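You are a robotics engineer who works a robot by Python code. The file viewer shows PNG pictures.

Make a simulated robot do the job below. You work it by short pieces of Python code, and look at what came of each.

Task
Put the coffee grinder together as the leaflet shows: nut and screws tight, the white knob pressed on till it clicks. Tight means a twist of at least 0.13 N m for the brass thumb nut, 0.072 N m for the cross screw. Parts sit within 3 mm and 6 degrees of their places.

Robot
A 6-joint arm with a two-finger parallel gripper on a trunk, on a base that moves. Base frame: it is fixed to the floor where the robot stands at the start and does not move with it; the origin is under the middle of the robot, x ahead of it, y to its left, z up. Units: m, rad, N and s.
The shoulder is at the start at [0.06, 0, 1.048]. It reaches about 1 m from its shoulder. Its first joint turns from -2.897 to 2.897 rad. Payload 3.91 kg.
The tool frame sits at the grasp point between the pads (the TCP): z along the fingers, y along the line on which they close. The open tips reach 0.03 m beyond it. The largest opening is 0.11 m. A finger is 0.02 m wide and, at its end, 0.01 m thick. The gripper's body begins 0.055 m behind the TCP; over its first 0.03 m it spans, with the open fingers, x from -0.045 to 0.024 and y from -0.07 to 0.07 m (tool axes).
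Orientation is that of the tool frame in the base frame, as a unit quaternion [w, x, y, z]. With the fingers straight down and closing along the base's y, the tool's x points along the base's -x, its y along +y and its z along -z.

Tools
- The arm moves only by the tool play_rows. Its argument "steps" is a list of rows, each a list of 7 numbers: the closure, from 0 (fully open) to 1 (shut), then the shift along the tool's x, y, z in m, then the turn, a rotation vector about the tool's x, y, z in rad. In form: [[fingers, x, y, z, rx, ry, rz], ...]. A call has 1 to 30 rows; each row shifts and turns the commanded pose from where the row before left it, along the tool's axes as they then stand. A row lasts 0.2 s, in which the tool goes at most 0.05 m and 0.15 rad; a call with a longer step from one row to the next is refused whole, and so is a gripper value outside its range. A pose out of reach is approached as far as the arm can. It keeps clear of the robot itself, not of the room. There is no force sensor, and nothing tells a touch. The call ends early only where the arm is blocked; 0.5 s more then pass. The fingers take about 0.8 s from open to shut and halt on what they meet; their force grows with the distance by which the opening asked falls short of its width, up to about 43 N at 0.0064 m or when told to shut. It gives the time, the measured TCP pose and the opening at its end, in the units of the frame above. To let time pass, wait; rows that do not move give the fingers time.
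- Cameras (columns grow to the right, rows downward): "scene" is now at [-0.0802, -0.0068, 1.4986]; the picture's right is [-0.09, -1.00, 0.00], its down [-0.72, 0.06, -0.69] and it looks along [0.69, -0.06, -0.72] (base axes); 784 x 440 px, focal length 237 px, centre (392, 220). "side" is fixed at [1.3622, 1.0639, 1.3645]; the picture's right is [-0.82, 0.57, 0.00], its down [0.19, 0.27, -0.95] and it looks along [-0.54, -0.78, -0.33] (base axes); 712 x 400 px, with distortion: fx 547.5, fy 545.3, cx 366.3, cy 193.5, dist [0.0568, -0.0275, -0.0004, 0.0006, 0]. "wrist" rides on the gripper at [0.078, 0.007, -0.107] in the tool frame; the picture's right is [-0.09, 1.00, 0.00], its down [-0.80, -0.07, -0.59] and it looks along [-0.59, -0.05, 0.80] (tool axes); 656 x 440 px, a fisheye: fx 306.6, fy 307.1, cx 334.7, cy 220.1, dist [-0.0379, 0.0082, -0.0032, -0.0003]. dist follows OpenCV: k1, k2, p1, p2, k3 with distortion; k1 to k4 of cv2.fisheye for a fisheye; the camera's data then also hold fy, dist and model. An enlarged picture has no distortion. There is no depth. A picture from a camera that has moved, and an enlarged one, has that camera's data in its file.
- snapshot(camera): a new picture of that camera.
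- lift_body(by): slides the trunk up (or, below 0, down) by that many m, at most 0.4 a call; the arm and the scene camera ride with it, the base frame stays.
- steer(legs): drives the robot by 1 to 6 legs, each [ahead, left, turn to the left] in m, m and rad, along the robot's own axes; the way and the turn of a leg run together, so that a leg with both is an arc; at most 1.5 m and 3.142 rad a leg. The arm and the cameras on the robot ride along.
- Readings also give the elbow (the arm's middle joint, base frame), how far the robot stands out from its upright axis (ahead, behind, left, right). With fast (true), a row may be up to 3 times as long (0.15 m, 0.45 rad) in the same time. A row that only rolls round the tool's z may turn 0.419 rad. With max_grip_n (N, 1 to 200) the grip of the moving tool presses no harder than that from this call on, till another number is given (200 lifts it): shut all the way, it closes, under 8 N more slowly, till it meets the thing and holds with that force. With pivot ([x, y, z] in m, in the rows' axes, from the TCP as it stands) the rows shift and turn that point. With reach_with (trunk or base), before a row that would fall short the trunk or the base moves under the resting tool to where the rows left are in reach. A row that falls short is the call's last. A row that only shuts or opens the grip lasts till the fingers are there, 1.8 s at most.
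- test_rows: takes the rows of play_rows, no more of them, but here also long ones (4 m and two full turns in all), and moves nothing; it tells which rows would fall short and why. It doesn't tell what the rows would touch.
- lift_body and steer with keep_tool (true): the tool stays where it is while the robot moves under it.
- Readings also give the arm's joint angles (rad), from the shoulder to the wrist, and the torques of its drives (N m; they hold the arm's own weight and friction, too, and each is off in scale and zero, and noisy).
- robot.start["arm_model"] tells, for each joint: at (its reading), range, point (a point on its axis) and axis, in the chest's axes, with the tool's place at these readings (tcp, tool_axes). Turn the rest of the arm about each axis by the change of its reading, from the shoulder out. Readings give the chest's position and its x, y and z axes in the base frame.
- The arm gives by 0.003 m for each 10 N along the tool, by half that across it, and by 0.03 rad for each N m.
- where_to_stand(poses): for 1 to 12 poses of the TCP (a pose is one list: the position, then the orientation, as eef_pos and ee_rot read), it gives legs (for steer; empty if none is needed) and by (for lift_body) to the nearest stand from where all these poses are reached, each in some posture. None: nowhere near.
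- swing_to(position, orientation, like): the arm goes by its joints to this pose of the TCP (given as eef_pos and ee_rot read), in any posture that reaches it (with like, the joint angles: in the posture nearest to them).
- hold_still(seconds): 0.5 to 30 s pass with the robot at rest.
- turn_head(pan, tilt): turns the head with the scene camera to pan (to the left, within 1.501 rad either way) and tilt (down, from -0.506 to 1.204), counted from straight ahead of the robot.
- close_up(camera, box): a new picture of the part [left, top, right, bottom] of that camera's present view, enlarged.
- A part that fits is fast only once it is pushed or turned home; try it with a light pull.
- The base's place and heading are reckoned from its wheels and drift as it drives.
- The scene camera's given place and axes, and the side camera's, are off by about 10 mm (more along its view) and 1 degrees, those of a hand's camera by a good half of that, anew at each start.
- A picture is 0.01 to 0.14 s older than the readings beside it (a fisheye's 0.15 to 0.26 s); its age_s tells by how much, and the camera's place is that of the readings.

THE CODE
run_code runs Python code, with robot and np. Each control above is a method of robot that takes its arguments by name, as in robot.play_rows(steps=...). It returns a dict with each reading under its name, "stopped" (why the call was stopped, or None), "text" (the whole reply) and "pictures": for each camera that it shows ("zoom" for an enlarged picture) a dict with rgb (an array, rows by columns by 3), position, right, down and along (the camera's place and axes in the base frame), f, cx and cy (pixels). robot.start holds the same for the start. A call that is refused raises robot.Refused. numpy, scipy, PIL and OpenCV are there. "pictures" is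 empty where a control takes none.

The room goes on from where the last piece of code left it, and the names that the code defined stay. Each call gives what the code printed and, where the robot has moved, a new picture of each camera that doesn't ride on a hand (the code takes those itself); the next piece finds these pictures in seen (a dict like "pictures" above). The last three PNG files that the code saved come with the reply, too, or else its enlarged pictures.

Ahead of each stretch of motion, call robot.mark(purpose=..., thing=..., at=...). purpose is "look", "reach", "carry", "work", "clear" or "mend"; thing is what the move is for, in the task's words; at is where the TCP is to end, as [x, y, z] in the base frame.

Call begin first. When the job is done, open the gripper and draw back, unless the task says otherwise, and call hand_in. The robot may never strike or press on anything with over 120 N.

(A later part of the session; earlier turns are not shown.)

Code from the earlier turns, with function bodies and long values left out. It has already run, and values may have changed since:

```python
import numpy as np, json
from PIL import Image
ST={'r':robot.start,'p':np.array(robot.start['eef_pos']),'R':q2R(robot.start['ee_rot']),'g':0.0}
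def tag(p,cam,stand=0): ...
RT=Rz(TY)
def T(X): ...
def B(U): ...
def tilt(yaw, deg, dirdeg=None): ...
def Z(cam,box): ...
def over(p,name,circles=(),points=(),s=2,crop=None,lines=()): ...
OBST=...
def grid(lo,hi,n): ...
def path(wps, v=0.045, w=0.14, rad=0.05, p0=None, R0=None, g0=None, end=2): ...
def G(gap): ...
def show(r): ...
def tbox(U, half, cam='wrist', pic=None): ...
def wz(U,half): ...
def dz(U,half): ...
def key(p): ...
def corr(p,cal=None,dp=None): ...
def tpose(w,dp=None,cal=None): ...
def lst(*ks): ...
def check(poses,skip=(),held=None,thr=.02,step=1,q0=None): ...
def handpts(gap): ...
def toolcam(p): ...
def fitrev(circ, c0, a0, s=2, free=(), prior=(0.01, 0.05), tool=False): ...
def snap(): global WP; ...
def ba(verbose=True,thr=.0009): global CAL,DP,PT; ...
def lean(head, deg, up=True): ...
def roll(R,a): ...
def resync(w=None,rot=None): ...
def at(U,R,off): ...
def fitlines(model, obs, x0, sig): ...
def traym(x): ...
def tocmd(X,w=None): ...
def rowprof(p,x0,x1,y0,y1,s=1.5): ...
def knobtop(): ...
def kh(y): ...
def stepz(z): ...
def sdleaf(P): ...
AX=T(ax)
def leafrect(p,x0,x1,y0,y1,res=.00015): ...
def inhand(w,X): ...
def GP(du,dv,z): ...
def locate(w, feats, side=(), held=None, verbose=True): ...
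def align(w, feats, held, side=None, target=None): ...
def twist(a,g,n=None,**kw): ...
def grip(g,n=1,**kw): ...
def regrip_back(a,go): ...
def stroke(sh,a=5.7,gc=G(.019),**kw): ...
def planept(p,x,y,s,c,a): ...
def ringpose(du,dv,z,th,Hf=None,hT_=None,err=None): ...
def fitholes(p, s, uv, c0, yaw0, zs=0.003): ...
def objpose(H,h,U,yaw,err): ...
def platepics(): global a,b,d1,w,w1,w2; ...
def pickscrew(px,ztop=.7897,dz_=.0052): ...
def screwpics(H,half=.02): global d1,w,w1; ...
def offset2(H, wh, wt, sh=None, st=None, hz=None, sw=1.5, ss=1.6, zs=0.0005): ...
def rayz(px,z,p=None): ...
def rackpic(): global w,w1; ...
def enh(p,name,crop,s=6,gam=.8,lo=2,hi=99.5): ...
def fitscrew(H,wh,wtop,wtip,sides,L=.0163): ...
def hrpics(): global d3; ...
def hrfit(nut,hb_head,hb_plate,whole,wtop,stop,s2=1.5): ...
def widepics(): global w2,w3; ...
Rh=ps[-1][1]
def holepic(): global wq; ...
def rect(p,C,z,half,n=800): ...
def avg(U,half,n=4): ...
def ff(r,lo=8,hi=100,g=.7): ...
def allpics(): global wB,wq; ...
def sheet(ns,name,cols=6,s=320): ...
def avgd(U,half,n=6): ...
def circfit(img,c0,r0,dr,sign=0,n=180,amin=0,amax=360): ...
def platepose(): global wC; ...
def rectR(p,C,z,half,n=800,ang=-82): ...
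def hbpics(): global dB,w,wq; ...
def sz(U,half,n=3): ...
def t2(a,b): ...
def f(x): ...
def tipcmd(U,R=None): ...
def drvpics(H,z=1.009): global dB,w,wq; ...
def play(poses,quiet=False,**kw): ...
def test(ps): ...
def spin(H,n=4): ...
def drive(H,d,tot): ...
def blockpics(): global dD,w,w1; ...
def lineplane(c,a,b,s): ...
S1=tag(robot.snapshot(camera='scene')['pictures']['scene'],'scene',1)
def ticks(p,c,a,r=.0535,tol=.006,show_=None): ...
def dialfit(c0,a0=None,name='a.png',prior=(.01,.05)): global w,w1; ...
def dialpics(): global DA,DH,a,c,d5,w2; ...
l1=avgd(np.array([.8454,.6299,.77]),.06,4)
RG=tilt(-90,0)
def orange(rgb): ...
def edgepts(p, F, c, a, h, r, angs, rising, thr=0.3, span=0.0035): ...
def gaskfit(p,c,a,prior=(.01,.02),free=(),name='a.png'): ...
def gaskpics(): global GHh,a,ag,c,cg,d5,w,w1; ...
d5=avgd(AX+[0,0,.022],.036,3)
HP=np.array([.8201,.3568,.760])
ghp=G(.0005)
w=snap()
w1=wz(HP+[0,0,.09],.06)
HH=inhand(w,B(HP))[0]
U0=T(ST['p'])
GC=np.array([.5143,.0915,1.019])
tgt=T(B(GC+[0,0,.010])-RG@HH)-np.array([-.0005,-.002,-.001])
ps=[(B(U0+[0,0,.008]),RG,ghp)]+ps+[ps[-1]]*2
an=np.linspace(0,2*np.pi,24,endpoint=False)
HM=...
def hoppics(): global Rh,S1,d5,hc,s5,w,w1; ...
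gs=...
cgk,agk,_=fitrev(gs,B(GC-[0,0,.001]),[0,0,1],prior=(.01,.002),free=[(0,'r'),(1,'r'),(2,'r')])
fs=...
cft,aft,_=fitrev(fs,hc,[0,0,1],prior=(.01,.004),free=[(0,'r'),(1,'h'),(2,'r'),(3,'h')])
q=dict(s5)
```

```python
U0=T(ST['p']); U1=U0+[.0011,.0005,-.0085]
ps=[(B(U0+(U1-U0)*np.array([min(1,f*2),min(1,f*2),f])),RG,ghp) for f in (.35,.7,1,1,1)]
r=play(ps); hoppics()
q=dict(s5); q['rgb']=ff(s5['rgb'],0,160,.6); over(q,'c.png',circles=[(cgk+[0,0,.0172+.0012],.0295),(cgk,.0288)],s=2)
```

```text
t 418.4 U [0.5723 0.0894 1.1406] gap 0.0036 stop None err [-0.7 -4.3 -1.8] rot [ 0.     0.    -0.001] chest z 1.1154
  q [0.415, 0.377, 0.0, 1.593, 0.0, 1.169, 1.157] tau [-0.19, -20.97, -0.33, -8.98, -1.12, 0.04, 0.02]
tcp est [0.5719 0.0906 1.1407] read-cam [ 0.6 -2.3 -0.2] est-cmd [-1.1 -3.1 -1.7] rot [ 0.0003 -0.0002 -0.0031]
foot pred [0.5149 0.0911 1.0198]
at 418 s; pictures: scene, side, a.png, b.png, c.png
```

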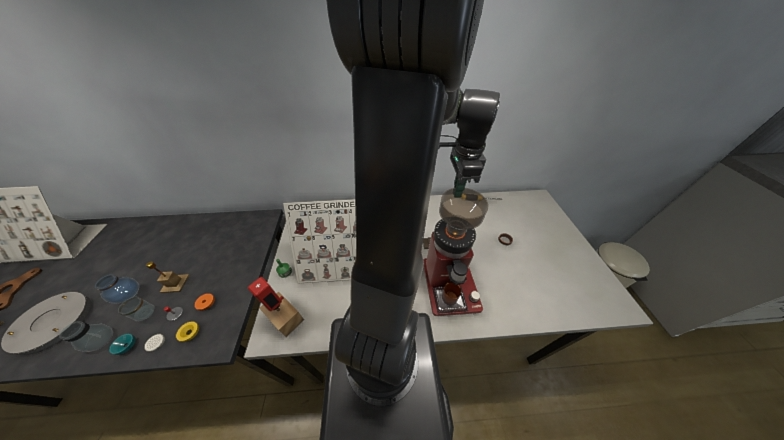

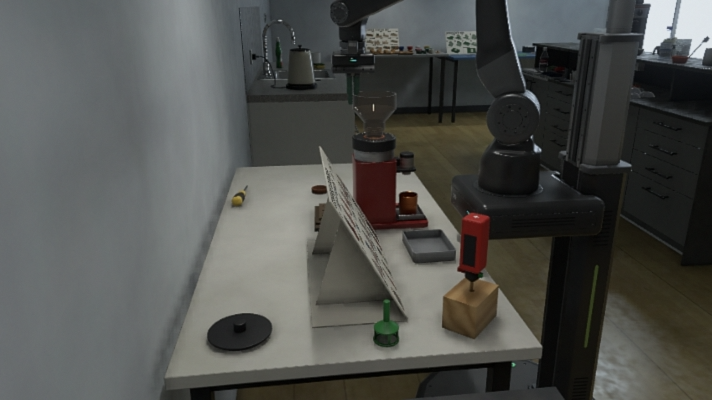

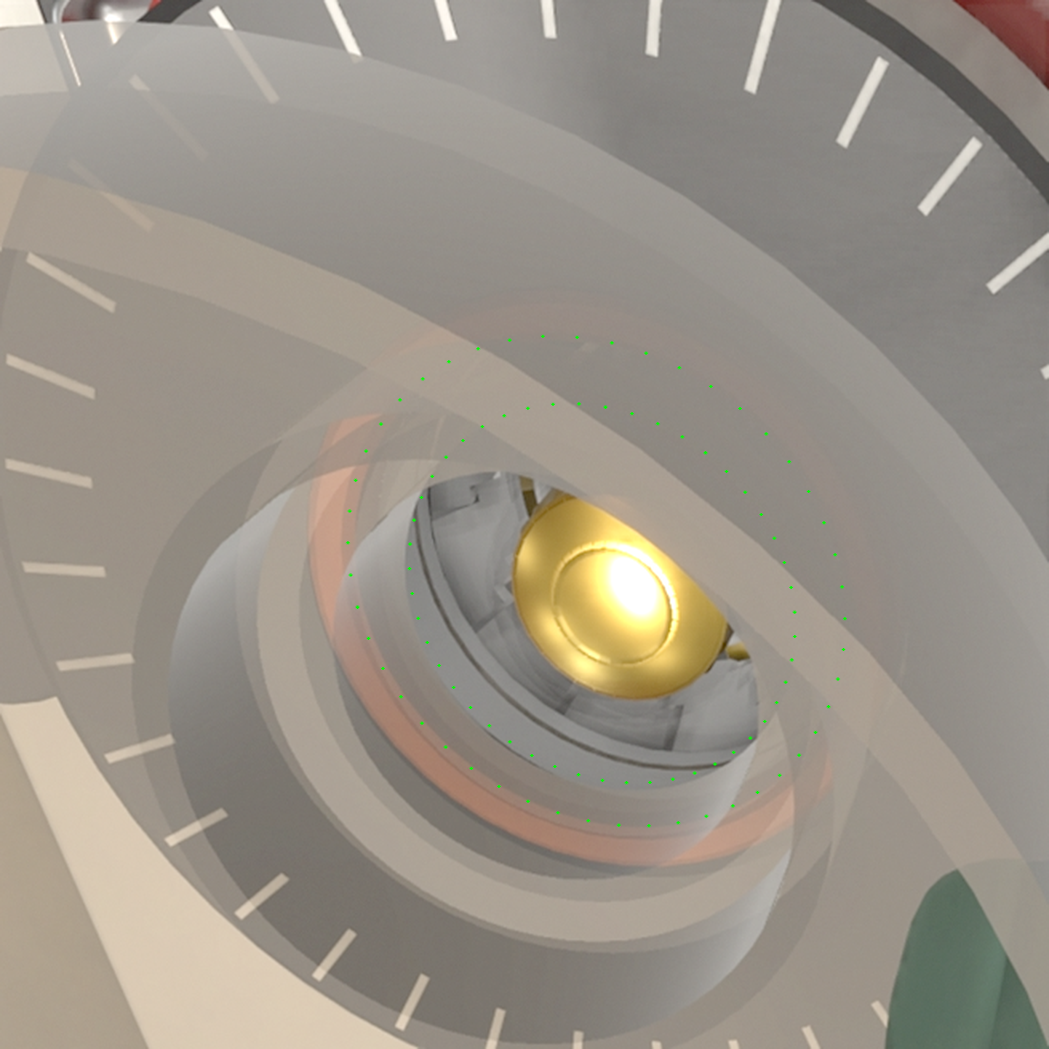

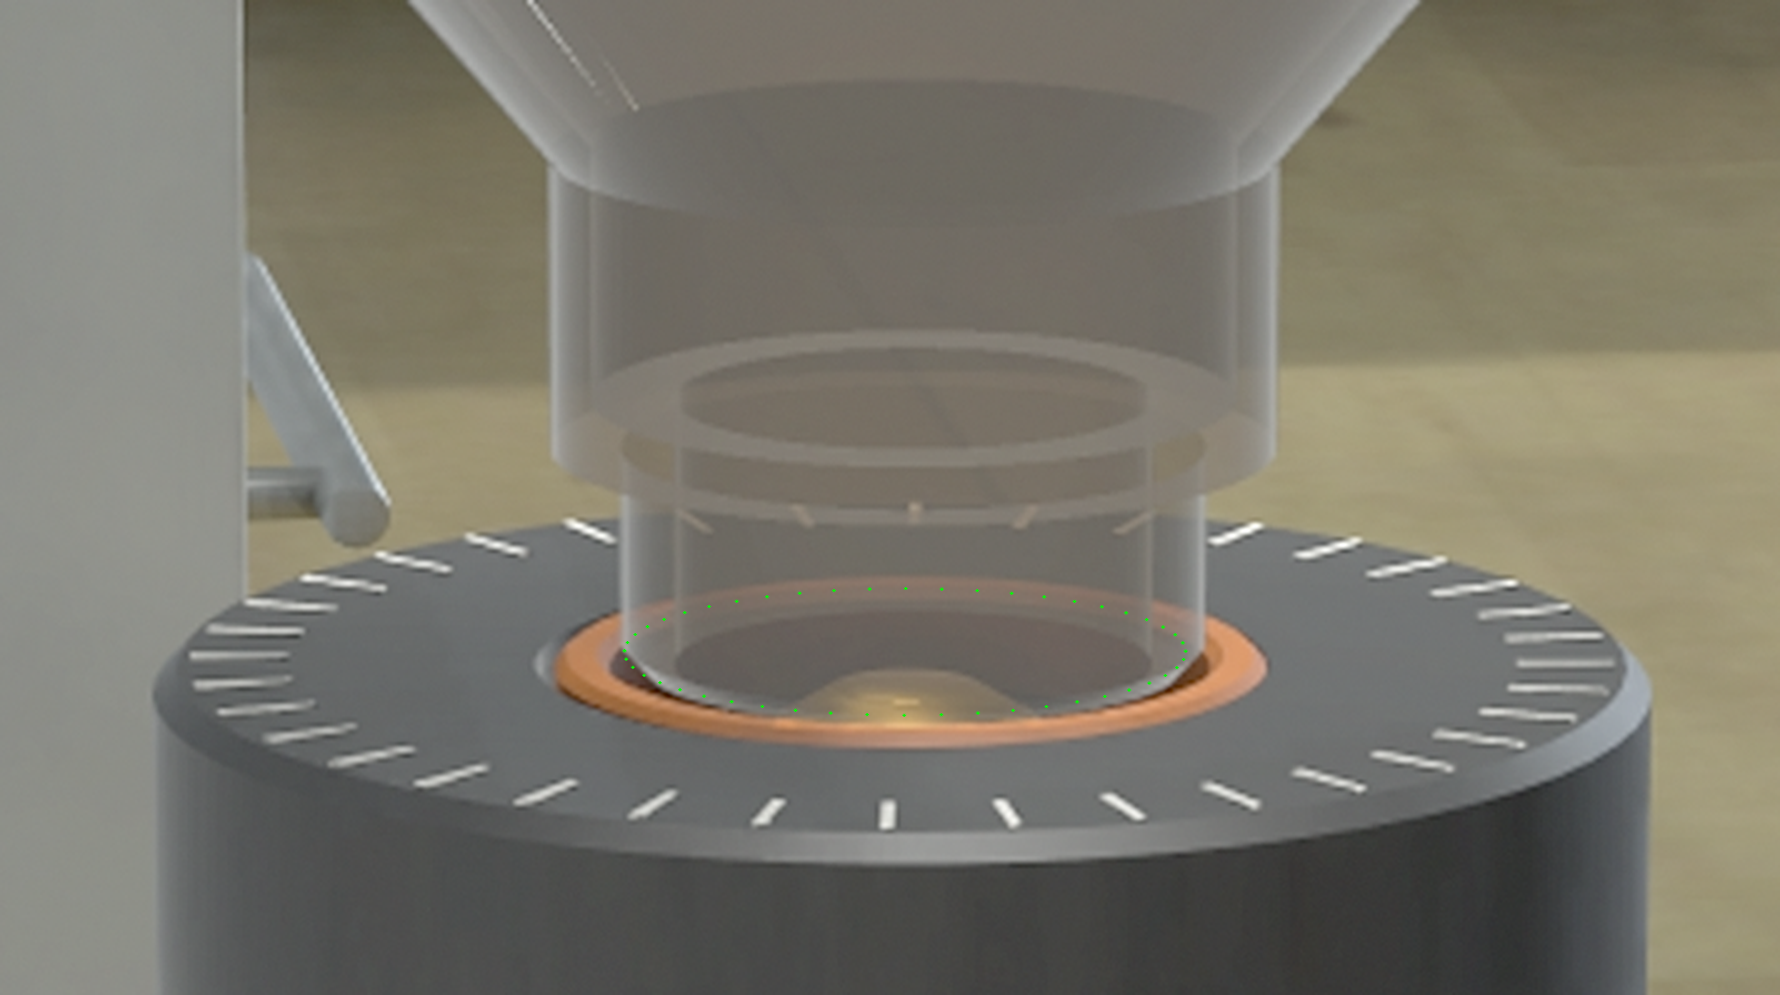

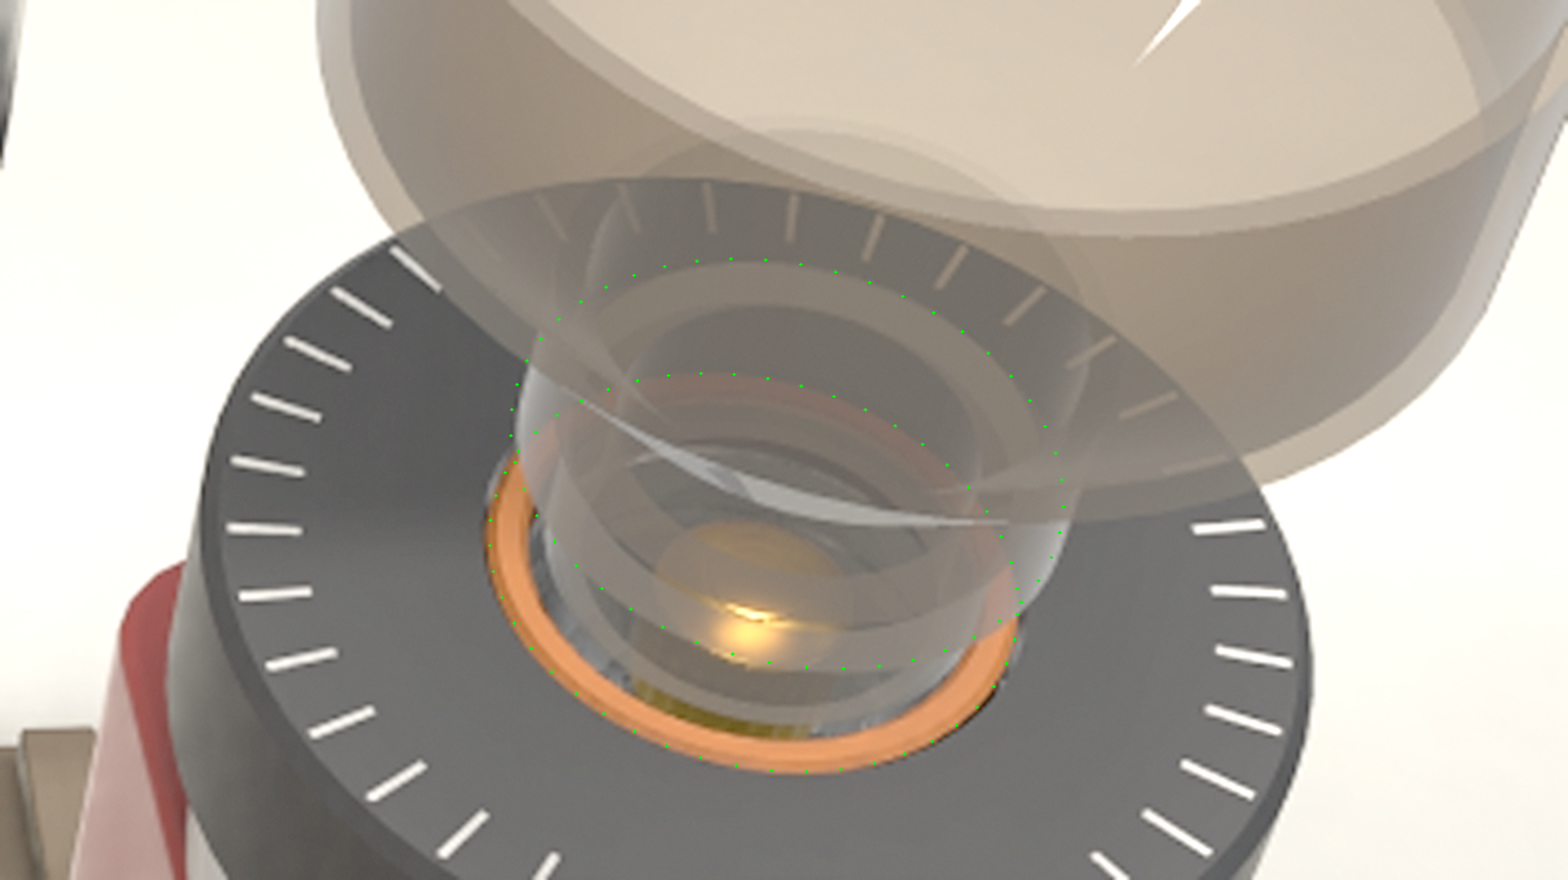

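```python
U0=T(ST['p'])
ps=[(B(U0+[0,0,-d]),RG,ghp) for d in (.002,.005,.009,.013,.016,.0175,.0175,.0175)]
r=play(ps); hoppics()
```

```text
t 420.1 U [0.5737 0.0906 1.1247] gap 0.0036 stop None err [ 0.7 -3.1 -0.2] rot [ 0.     0.    -0.001] chest z 1.1154
  q [0.417, 0.4, 0.0, 1.618, 0.0, 1.122, 1.157] tau [-0.28, -20.02, -0.22, -8.47, -1.01, 0.05, 0.0]
tcp est [0.5728 0.0908 1.1241] read-cam [ 1.7 -0.3  1.2] est-cmd [-0.2 -3.  -0.8] rot [-0.0018 -0.0012 -0.0034]
foot pred [0.5159 0.091  1.0032]
at 420 s; pictures: scene, side, a.png, b.png, c.png
```

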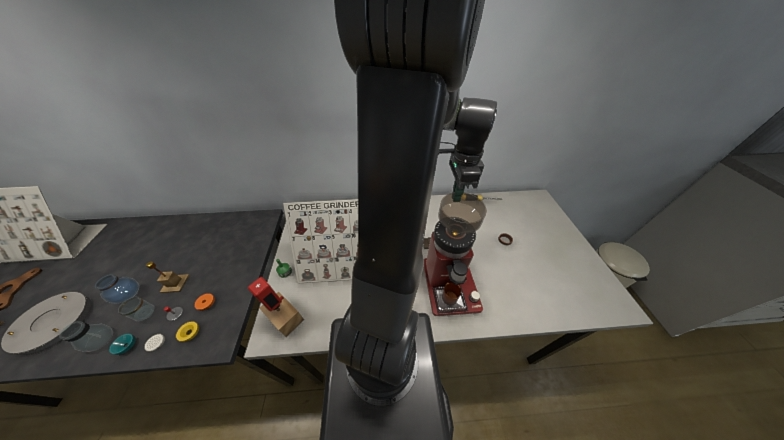

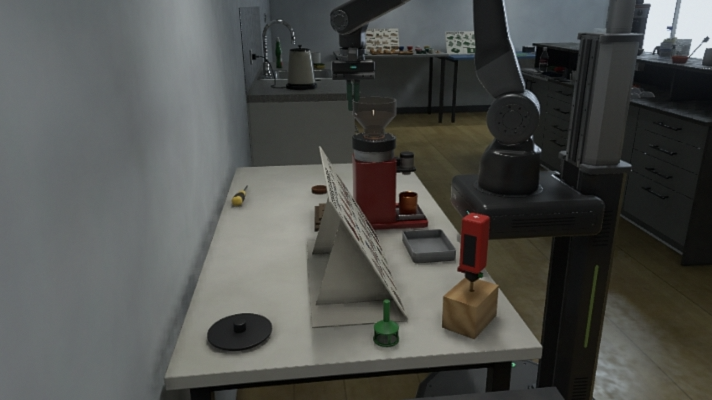

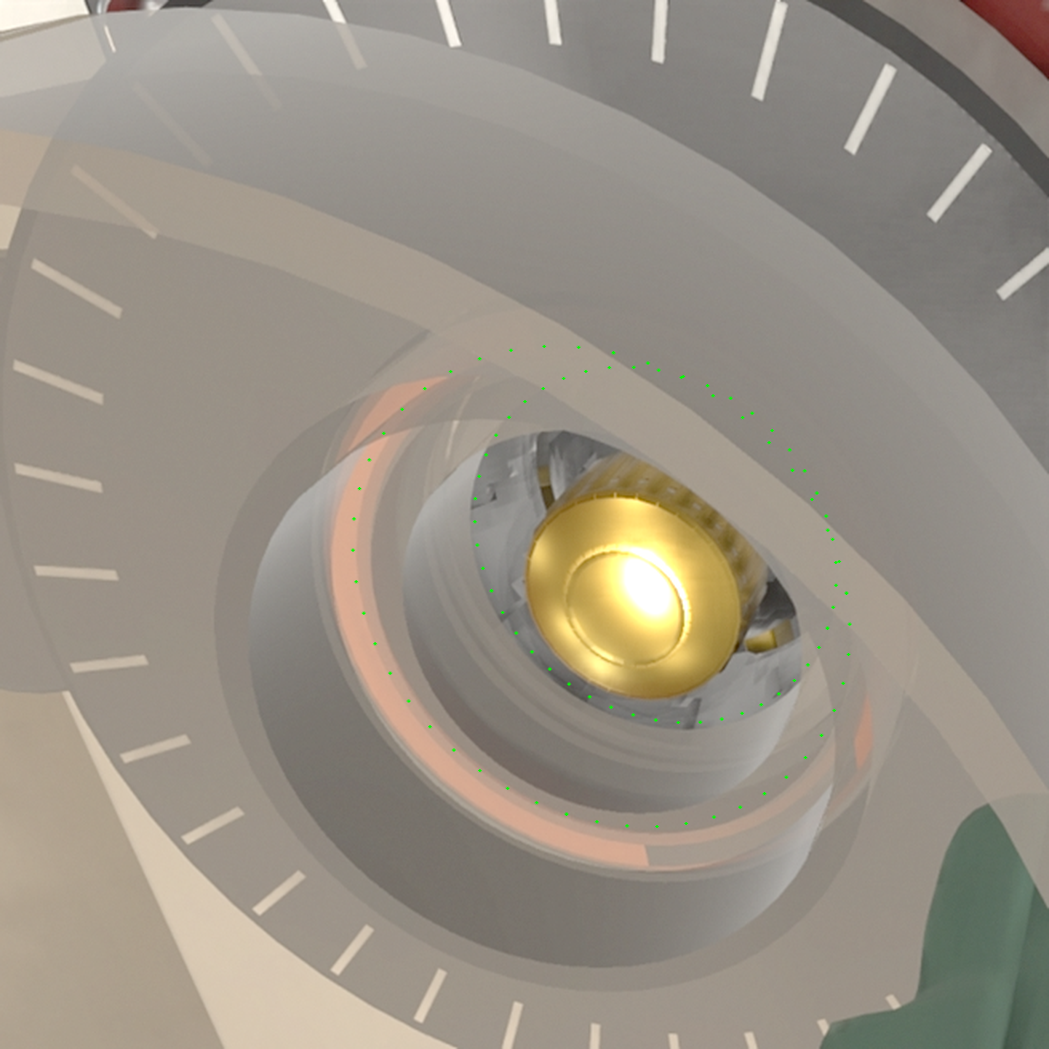

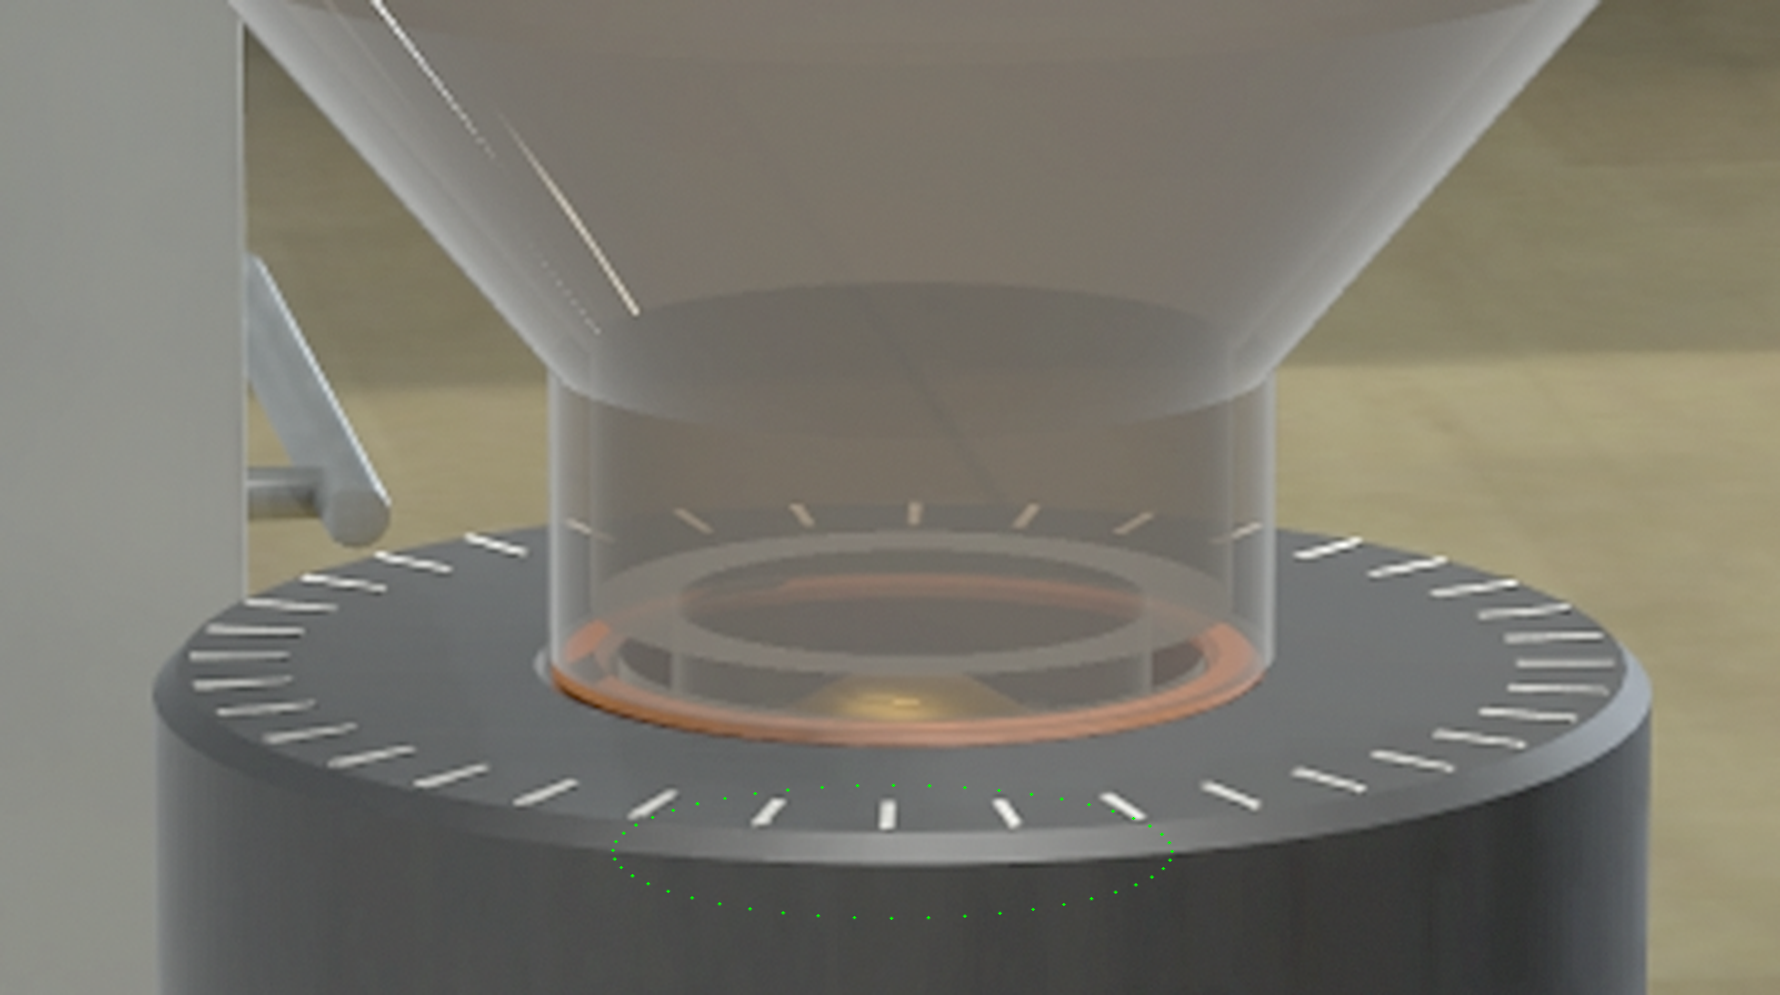

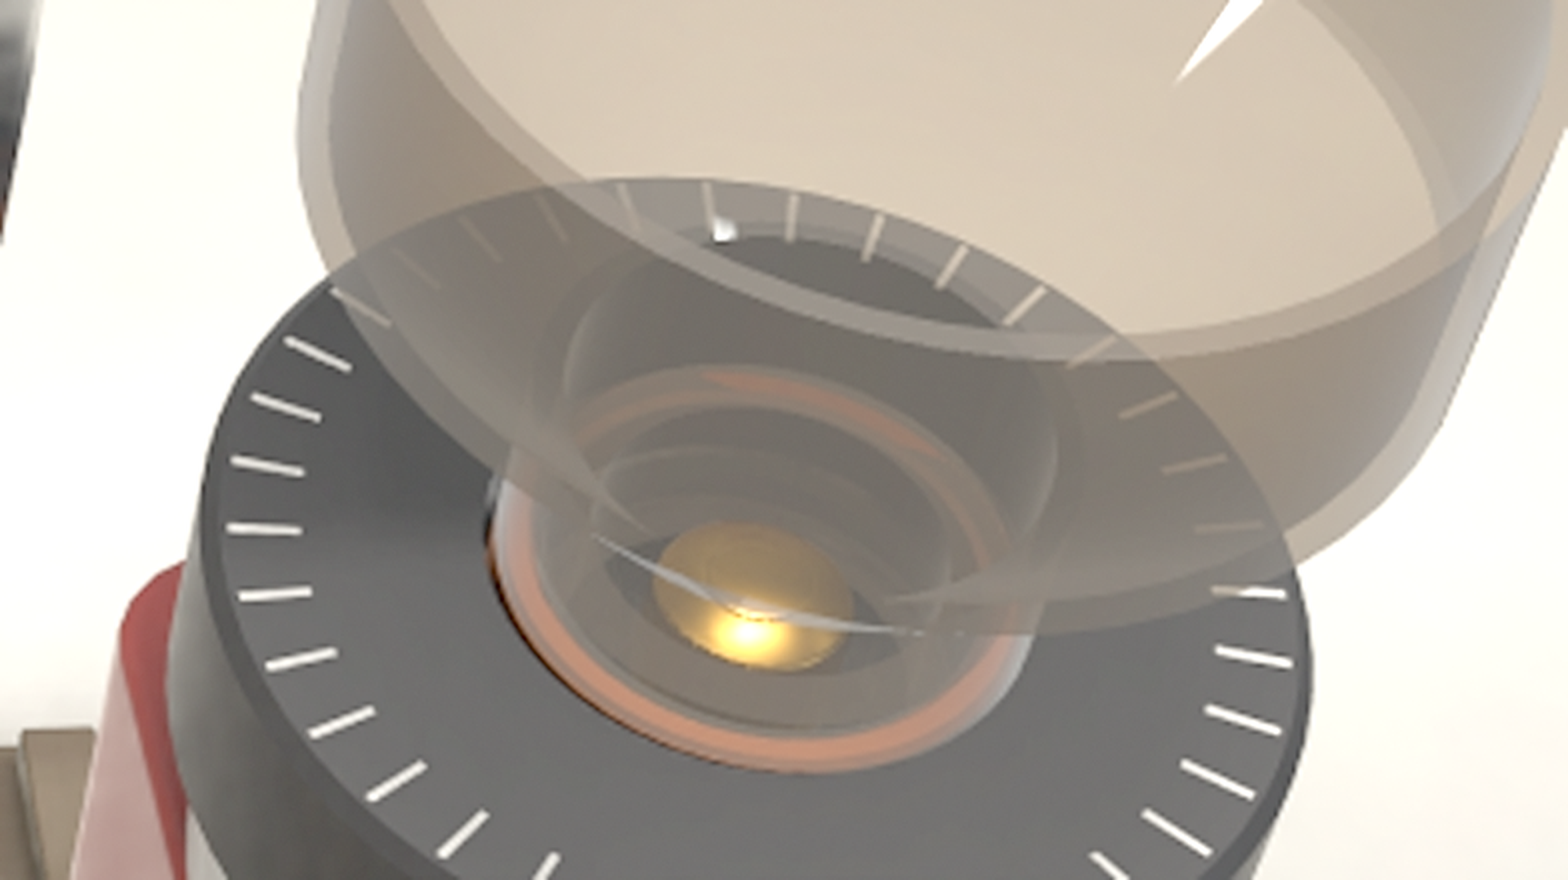

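```python
s1=avgd(np.array([.5693,.6824,.795]),.056,4); q=dict(s1); q['rgb']=ff(s1['rgb'],0,200,.6); over(q,'a.png',s=2.5)
sc=1780/l1['rgb'].shape[1]
circ=[[l1,0,.0555,[(620,838),(700,855),(800,862),(900,858),(1000,842),(1100,810),(1200,765)],sc],
      [l1,.006,.0605,[(375,690),(440,760),(540,812),(650,840),(800,852),(950,838),(1100,797),(1250,722),(1360,635),(1420,545)],sc],
      [l1,.010,.060,[(352,560),(400,458),(500,368),(650,290),(800,245),(1000,223),(1150,235),(1280,278),(1390,360),(1434,450),(1400,580),(1300,668),(1150,745),(1000,790),(800,818),(650,810),(520,775),(420,715)],sc],
      [l1,.010,.012,[(795,525),(825,550),(880,562),(940,552),(990,522)],sc],
      [l1,.028,.011,[(790,365),(830,330),(900,315),(960,325),(988,350),(940,403),(880,418),(820,412)],sc]]
cl_,al_,hr=fitrev(circ,B([.8454,.6299,.760]),[0,0,1],free=[(0,'r'),(1,'h'),(1,'r'),(2,'r'),(2,'h'),(3,'h'),(3,'r'),(4,'h'),(4,'r')],prior=(np.array([.01,.01,.0002]),.003))
U0=T(ST['p']); SP=np.array([.5693,.6824,.760])
for yaw,ln in ((-90,0),(-90,8),(-90,14),(-70,10),(-110,10)):
    RS=tilt(yaw,ln,90); ax=T(-RS[:,2]); Ug=SP+[0,0,.083]
    ps=path([(U0+[0,0,.045],RG,G(.024)),(np.array([.575,.25,1.17]),RG,G(.03)),(np.array([.57,.66,1.10]),RS,G(.03)),(Ug+ax*.17+[0,.01,0],RS,G(.03)),(Ug,RS,G(.03))],v=.046,w=.14,rad=.035,end=3)
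    print(yaw,ln); check(ps,skip=('dial','nut','collar','plate','table','hopper','stopper'),thr=.035)
```

```text
c [0.8458 0.6311 0.76  ] +- [0.2  0.61 0.2 ] axis [-0.0042 -0.0002  1.    ] h,r [[0.0, 0.0534], [0.0062, 0.0598], [0.0105, 0.0604], [0.0107, 0.0116], [0.0289, 0.011]] rms px 1.01
-90 0
n 22 close: {('body', 'leaflet'): (0.012, 21)} 
 qmin [-0.93  0.21  0.    1.47 -0.    0.59  1.17] qmax [ 0.4   1.04  0.    1.75 -0.    1.24  2.5 ] maxstep 0.12
-90 8
n 22 close: {('body', 'leaflet'): (0.021, 21)} 
 qmin [-0.98  0.21  0.    1.37 -0.12  0.73  1.17] qmax [ 0.4   1.07  0.    1.76 -0.    1.23  2.62] maxstep 0.13
-90 14
n 22 close: {('body', 'leaflet'): (0.028, 21)} 
 qmin [-1.02  0.21  0.    1.28 -0.19  0.84  1.17] qmax [ 0.4   1.1   0.    1.76 -0.    1.31  2.68] maxstep 0.15
-70 10
n 22 close: {('body', 'leaflet'): (0.029, 21), ('finger', 'leaflet'): (0.034, 21)} 
 qmin [-0.99  0.22  0.    1.34 -0.15  0.77  1.17] qmax [ 0.4   1.08  0.    1.75 -0.    1.25  2.29] maxstep 0.13
-110 10
n 22 close: {('body', 'leaflet'): (0.022, 21)} 
 qmin [-0.99  0.21  0.    1.34 -0.15  0.77  1.17] qmax [ 0.4   1.08  0.    1.76 -0.    1.25  2.99] maxstep 0.17
at 420 s; pictures: a.png
```

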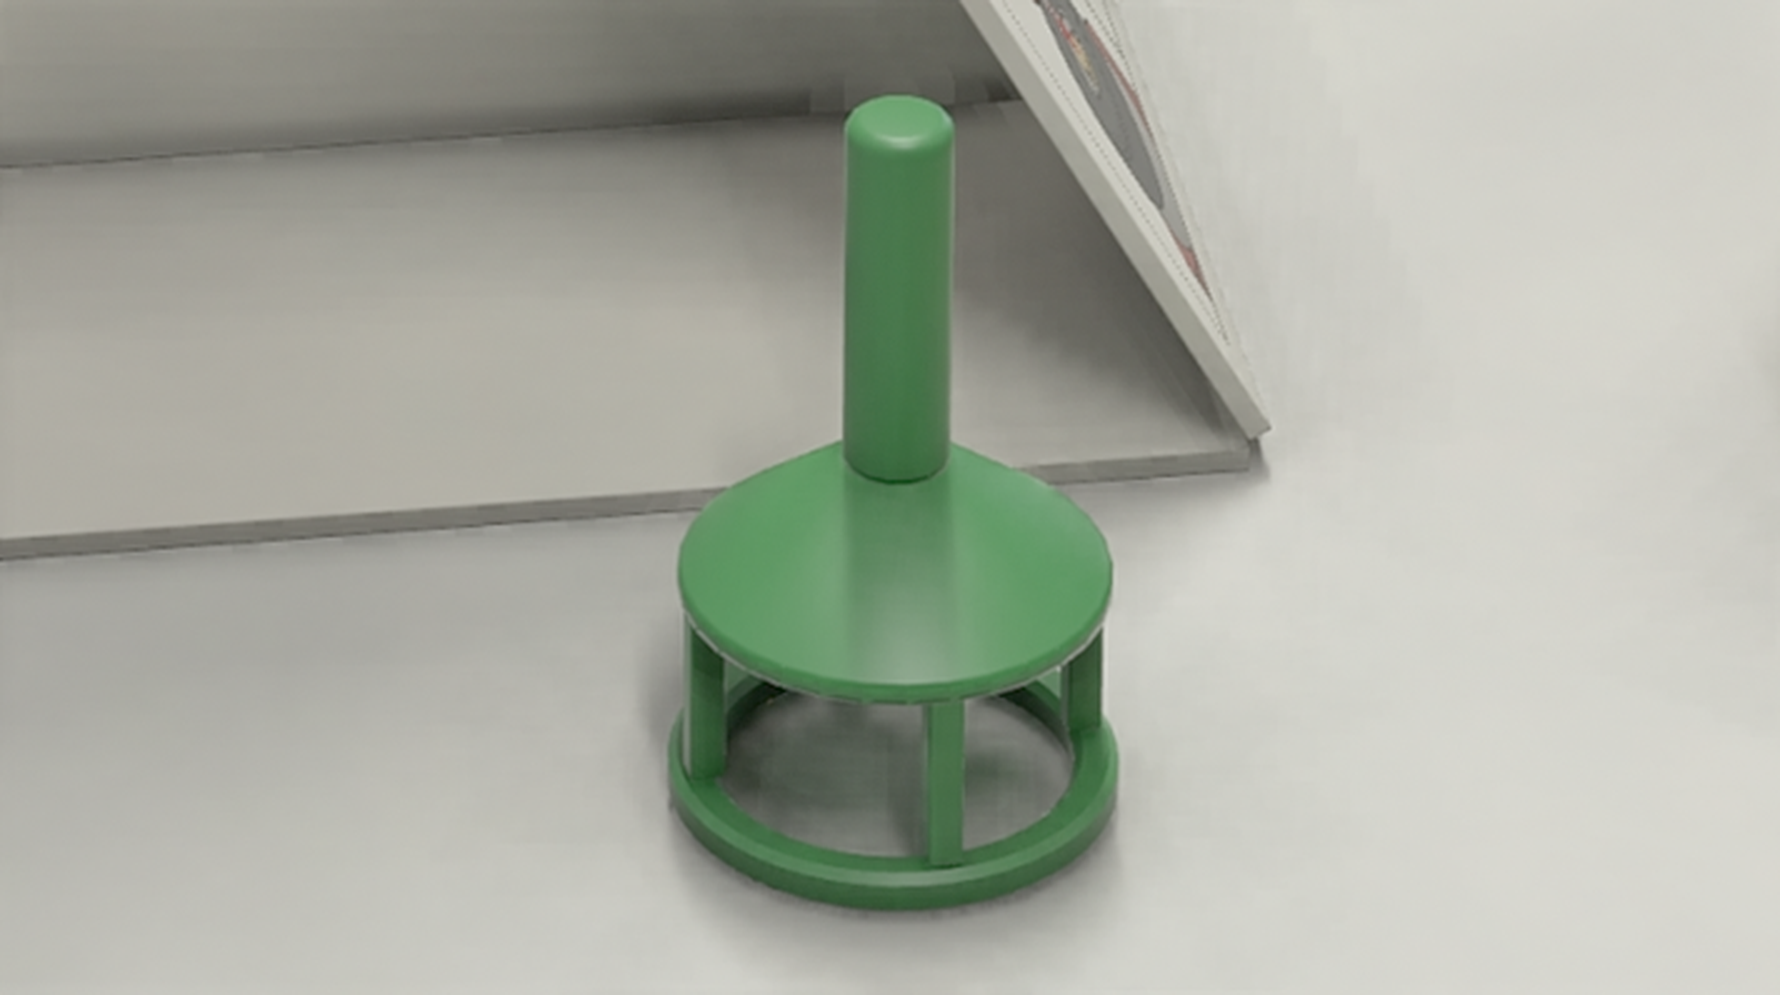

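```python
circ=[[s1,0,.025,[(672,795),(700,845),(770,888),(850,906),(900,908),(980,897),(1050,868),(1105,815)],2.5],
      [s1,.005,.0245,[(670,755),(700,810),(770,857),(850,877),(920,879),(1000,861),(1070,825),(1115,765)],2.5],
      [s1,.026,.0235,[(682,598),(720,655),(800,693),(890,704),(980,693),(1060,660),(1108,605)],2.5],
      [s1,.041,.0057,[(846,460),(865,477),(897,483),(930,476),(947,458)],2.5],
      [s1,.083,.0045,[(865,103),(897,95),(930,103),(925,133),(898,140),(870,134)],2.5]]
cs_,as_,hr=fitrev(circ,B(SP),[0,0,1],free=[(0,'r'),(1,'h'),(1,'r'),(2,'r'),(2,'h'),(3,'h'),(3,'r'),(4,'h'),(4,'r')],prior=(np.array([.01,.01,.0002]),.003))
SP=T(cs_); SP[2]=.76
RS=tilt(-80,10,90); ax=T(-RS[:,2]); Ug=SP+[0,0,.083]; U0=T(ST['p'])
pre=[(B(U0),RG,G(.02)),(B(U0),RG,G(.02))]
ps=path([(U0+[0,0,.05],RG,G(.02)),(np.array([.58,.25,1.175]),RG,G(.03)),(np.array([.57,.66,1.09]),RS,G(.03)),(Ug+ax*.17+[0,.01,0],RS,G(.03)),(Ug+ax*.045+[0,.002,.001],RS,G(.03))],v=.046,w=.14,rad=.03,end=3)
ps=[(B(U0+[0,0,.012]),RG,G(.02))]+ps+[ps[-1]]*2
check(ps,skip=('dial','nut','collar','plate','table','hopper','stopper'),thr=.035); test(ps); print(np.array([T(p[0]) for p in ps[:6]]))
```

```text
c [0.5693 0.6818 0.76  ] +- [0.32 0.41 0.2 ] axis [0.0005 0.0004 1.    ] h,r [[0.0, 0.0245], [0.0039, 0.0246], [0.0252, 0.0237], [0.0412, 0.0057], [0.0831, 0.0046]] rms px 0.67
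n 24 close: {} 
 qmin [-0.99  0.22  0.    1.34 -0.13  0.86  1.17] qmax [ 0.41  1.    0.    1.74 -0.    1.25  2.46] maxstep 0.13
every row is in reach
[[0.573  0.0937 1.1369]
 [0.573  0.0938 1.151 ]
 [0.5744 0.1251 1.1749]
 [0.5764 0.1686 1.1749]
 [0.5783 0.2122 1.175 ]
 [0.5795 0.2557 1.1728]]
at 420 s; pictures: scene, side
```

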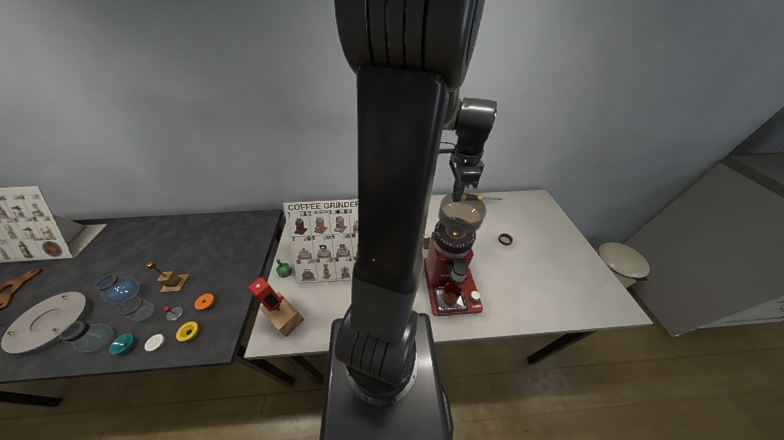

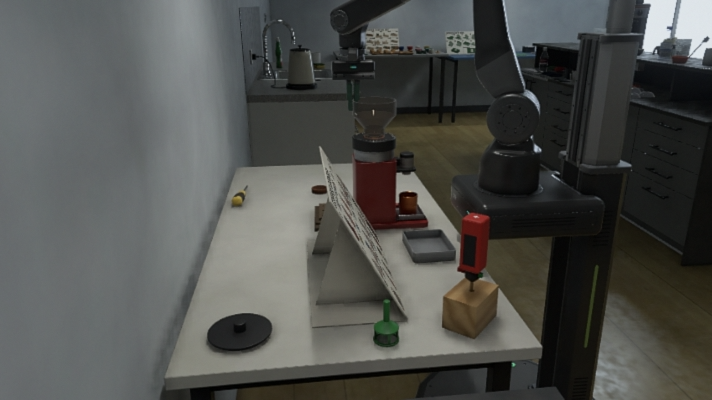

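```python
robot.mark(purpose='clear',thing='hopper',at=B(U0+[0,0,.045]).tolist())
play([(B(U0),RG,G(.02))],quiet=True)
up=[(B(U0+[0,0,d]),RG,G(.02)) for d in (.014,.042)]
ps=path([(U0+[0,.01,.058],RG,G(.02)),(np.array([.58,.25,1.18]),RG,G(.03)),(np.array([.57,.66,1.09]),RS,G(.03)),(Ug+ax*.17+[0,.01,0],RS,G(.03)),(Ug+ax*.045+[0,.002,.001],RS,G(.03))],v=.046,w=.14,rad=.03,end=3,p0=B(U0+[0,0,.042]))
ps=up+ps+[ps[-1]]*2; print(np.array([T(p[0]) for p in ps[:6]])); test(ps)
robot.mark(purpose='reach',thing='green stopper',at=B(Ug).tolist())
r=play(ps)
w=snap(); w1=wz(SP+[0,0,.05],.05); q=dict(w1); q['rgb']=ff(w1['rgb'],0,200,.7)
over(q,'a.png',circles=[(B(SP+[0,0,.0252]),.0237),(B(SP+[0,0,.0831]),.0046)],s=1.5)
d5=avgd(AX+[0,0,.07],.075,3); Image.fromarray(ff(d5['rgb'],0,160,.6)).resize((1780,995),Image.BICUBIC).save('b.png')
```

```text
[[0.573  0.0937 1.1389]
 [0.573  0.0937 1.1669]
 [0.5736 0.1147 1.1798]
 [0.5756 0.1587 1.1818]
 [0.5777 0.2029 1.1809]
 [0.5794 0.2471 1.1788]]
every row is in reach
t 426.2 U [0.5685 0.6894 0.8838] gap 0.0295 stop None err [-0.8 -2.2 -4.5] rot [-0.004 -0.003  0.005] chest z 1.1146
  q [-0.965, 0.997, 0.0, 1.449, -0.138, 0.843, 2.457] tau [-0.11, -33.61, -0.28, -4.82, -0.82, 0.05, -0.02]
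tcp est [0.5687 0.6894 0.8845] read-cam [-0.4  0.1 -1.4] est-cmd [-0.6 -2.2 -3.8] rot [-0.0018 -0.0045  0.0012]
at 426 s; pictures: scene, side, a.png, b.png
```

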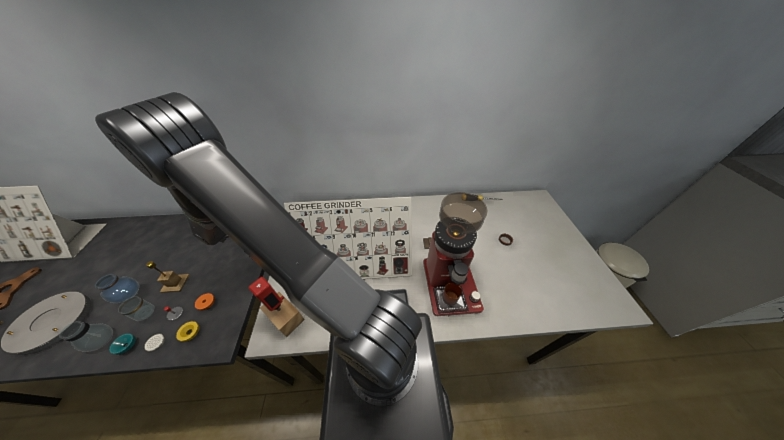

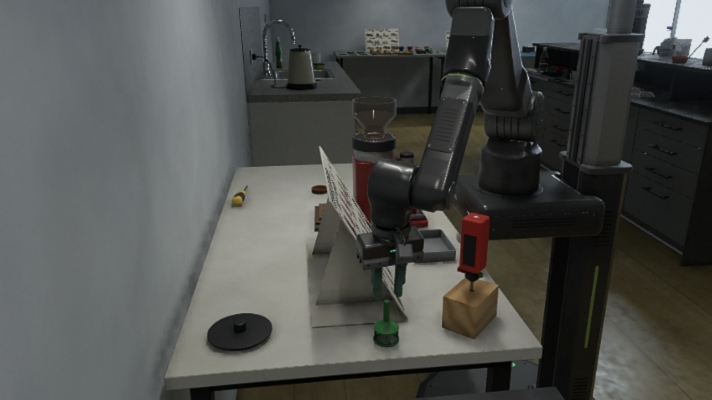

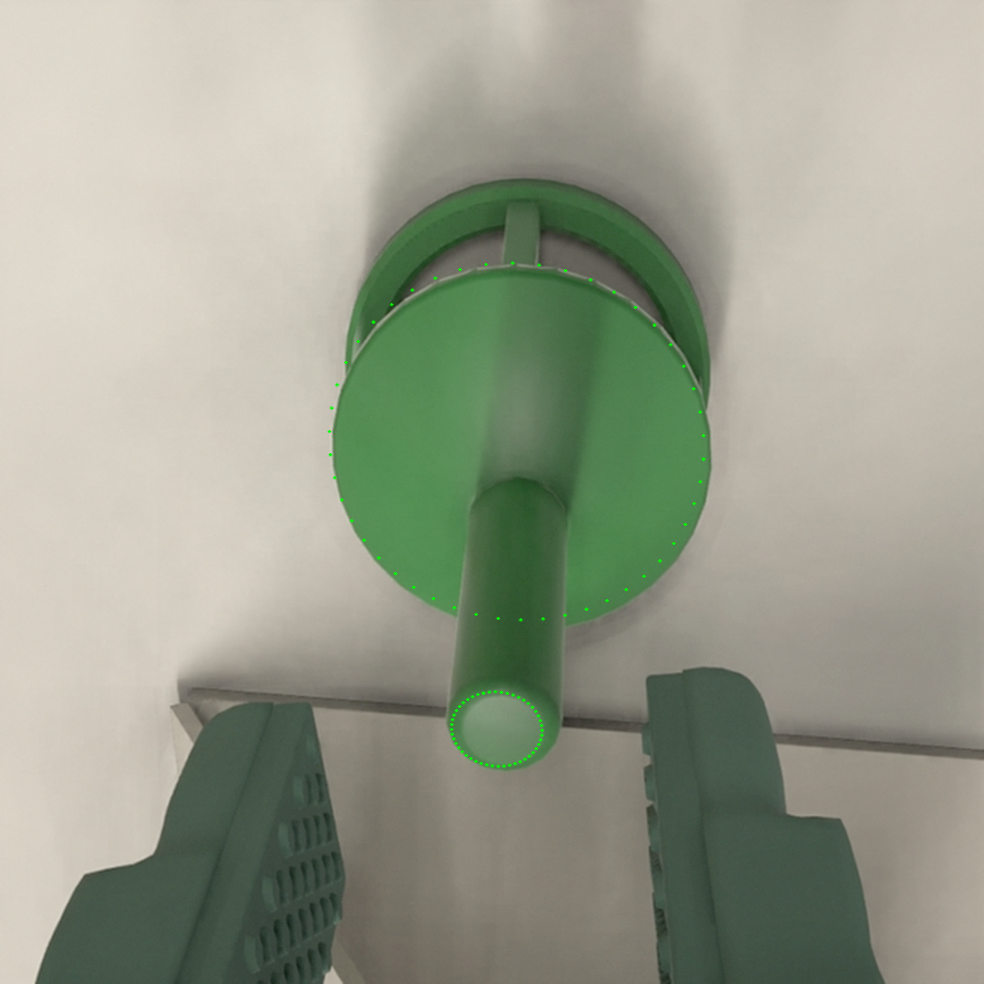

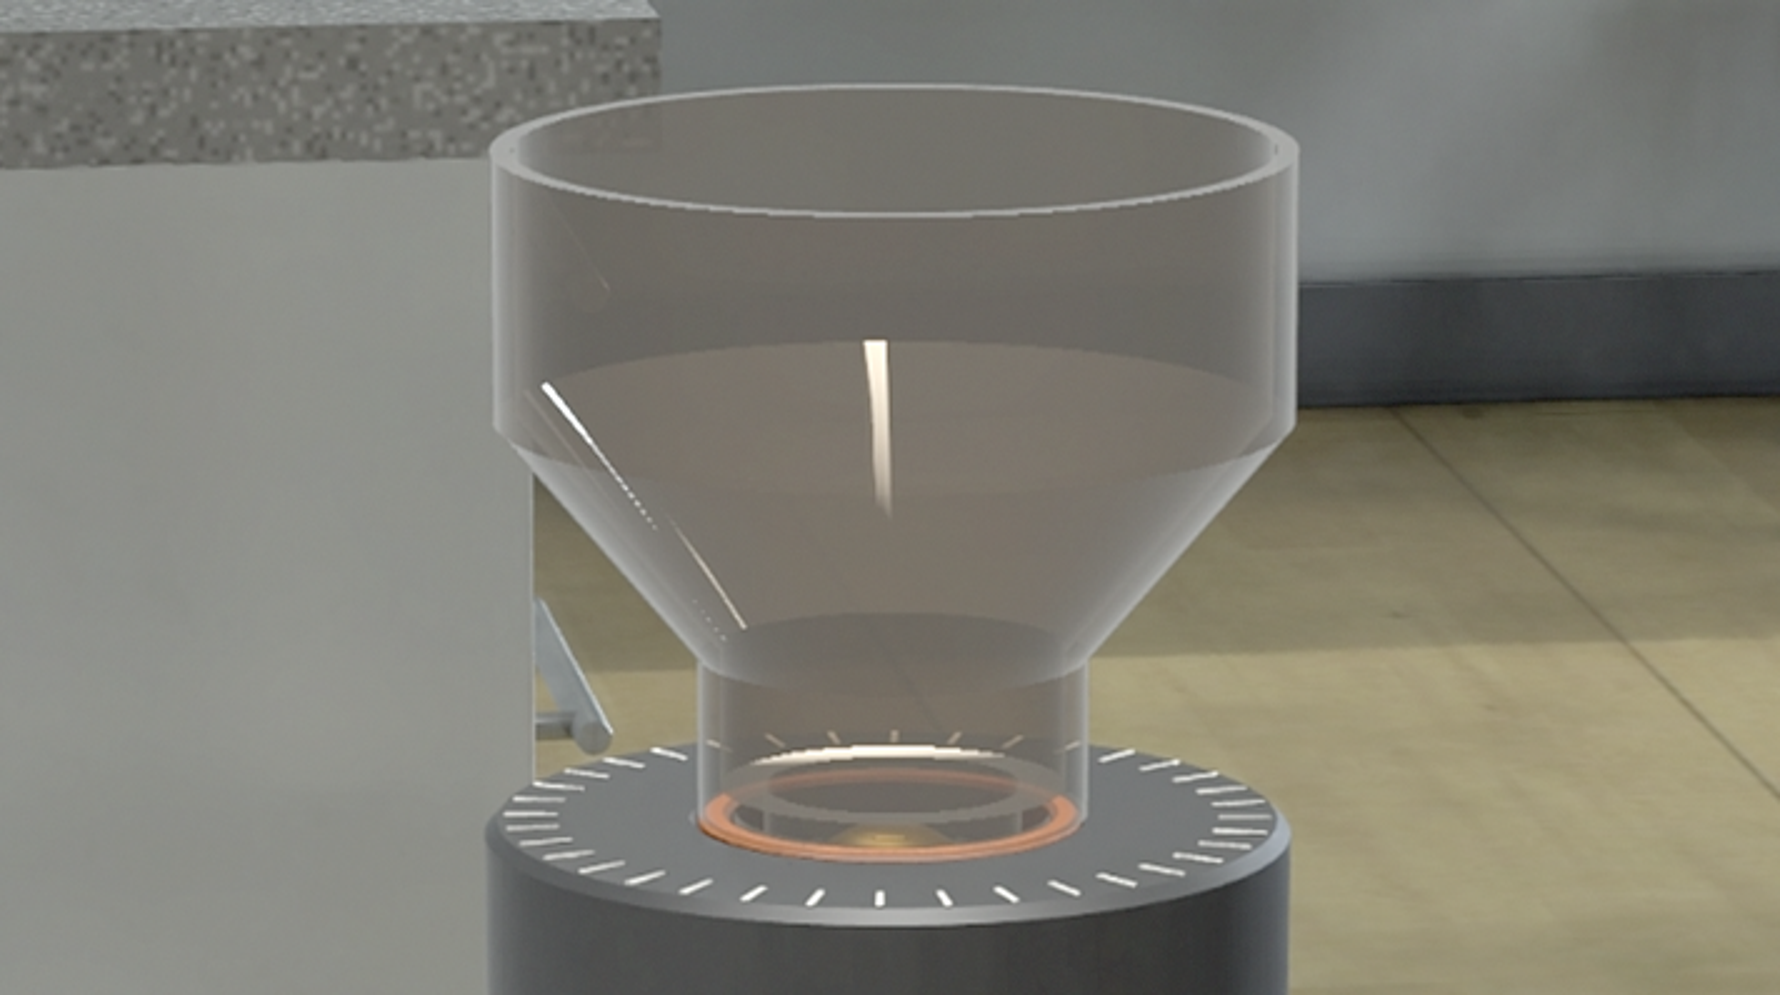

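```python
SP=SP+[.0004,0,0]; U0=T(ST['p']); U1=SP+[0,.0026,.084]-np.array([-.0006,-.0022,-.003]); gst=G(.008)
ps=[(B(U0+(U1-U0)*f),RS,G(.022)) for f in (.35,.72,.94,1,1)]
r=play(ps); w=snap(); print(inhand(w,B(SP+[0,0,.07]))[0]*1000)
w1=wz(SP+[0,0,.05],.05); q=dict(w1); q['rgb']=ff(w1['rgb'],0,200,.7)
over(q,'a.png',circles=[(B(SP+[0,0,.0252]),.0237),(B(SP+[0,0,.0831]),.0046)],s=1.5)
s2=avgd(SP+[0,0,.05],.056,3); q=dict(s2); q['rgb']=ff(s2['rgb'],0,200,.6); over(q,'b.png',s=2)
```

```text
t 427.5 U [0.5698 0.684  0.8454] gap 0.0215 stop None err [-0.6 -2.6 -1.6] rot [-0.005 -0.002  0.005] chest z 1.1146
  q [-0.956, 1.072, 0.0, 1.45, -0.15, 0.77, 2.466] tau [-0.49, -34.71, -0.34, -4.12, -0.78, -0.01, 0.06]
tcp est [0.5699 0.6835 0.8455] read-cam [-0.3  0.9 -0.2] est-cmd [-0.4 -3.  -1.5] rot [-0.0034 -0.0012  0.0021]
[ 1.0372 -0.013  15.5892]
at 427 s; pictures: scene, side, a.png, b.png
```

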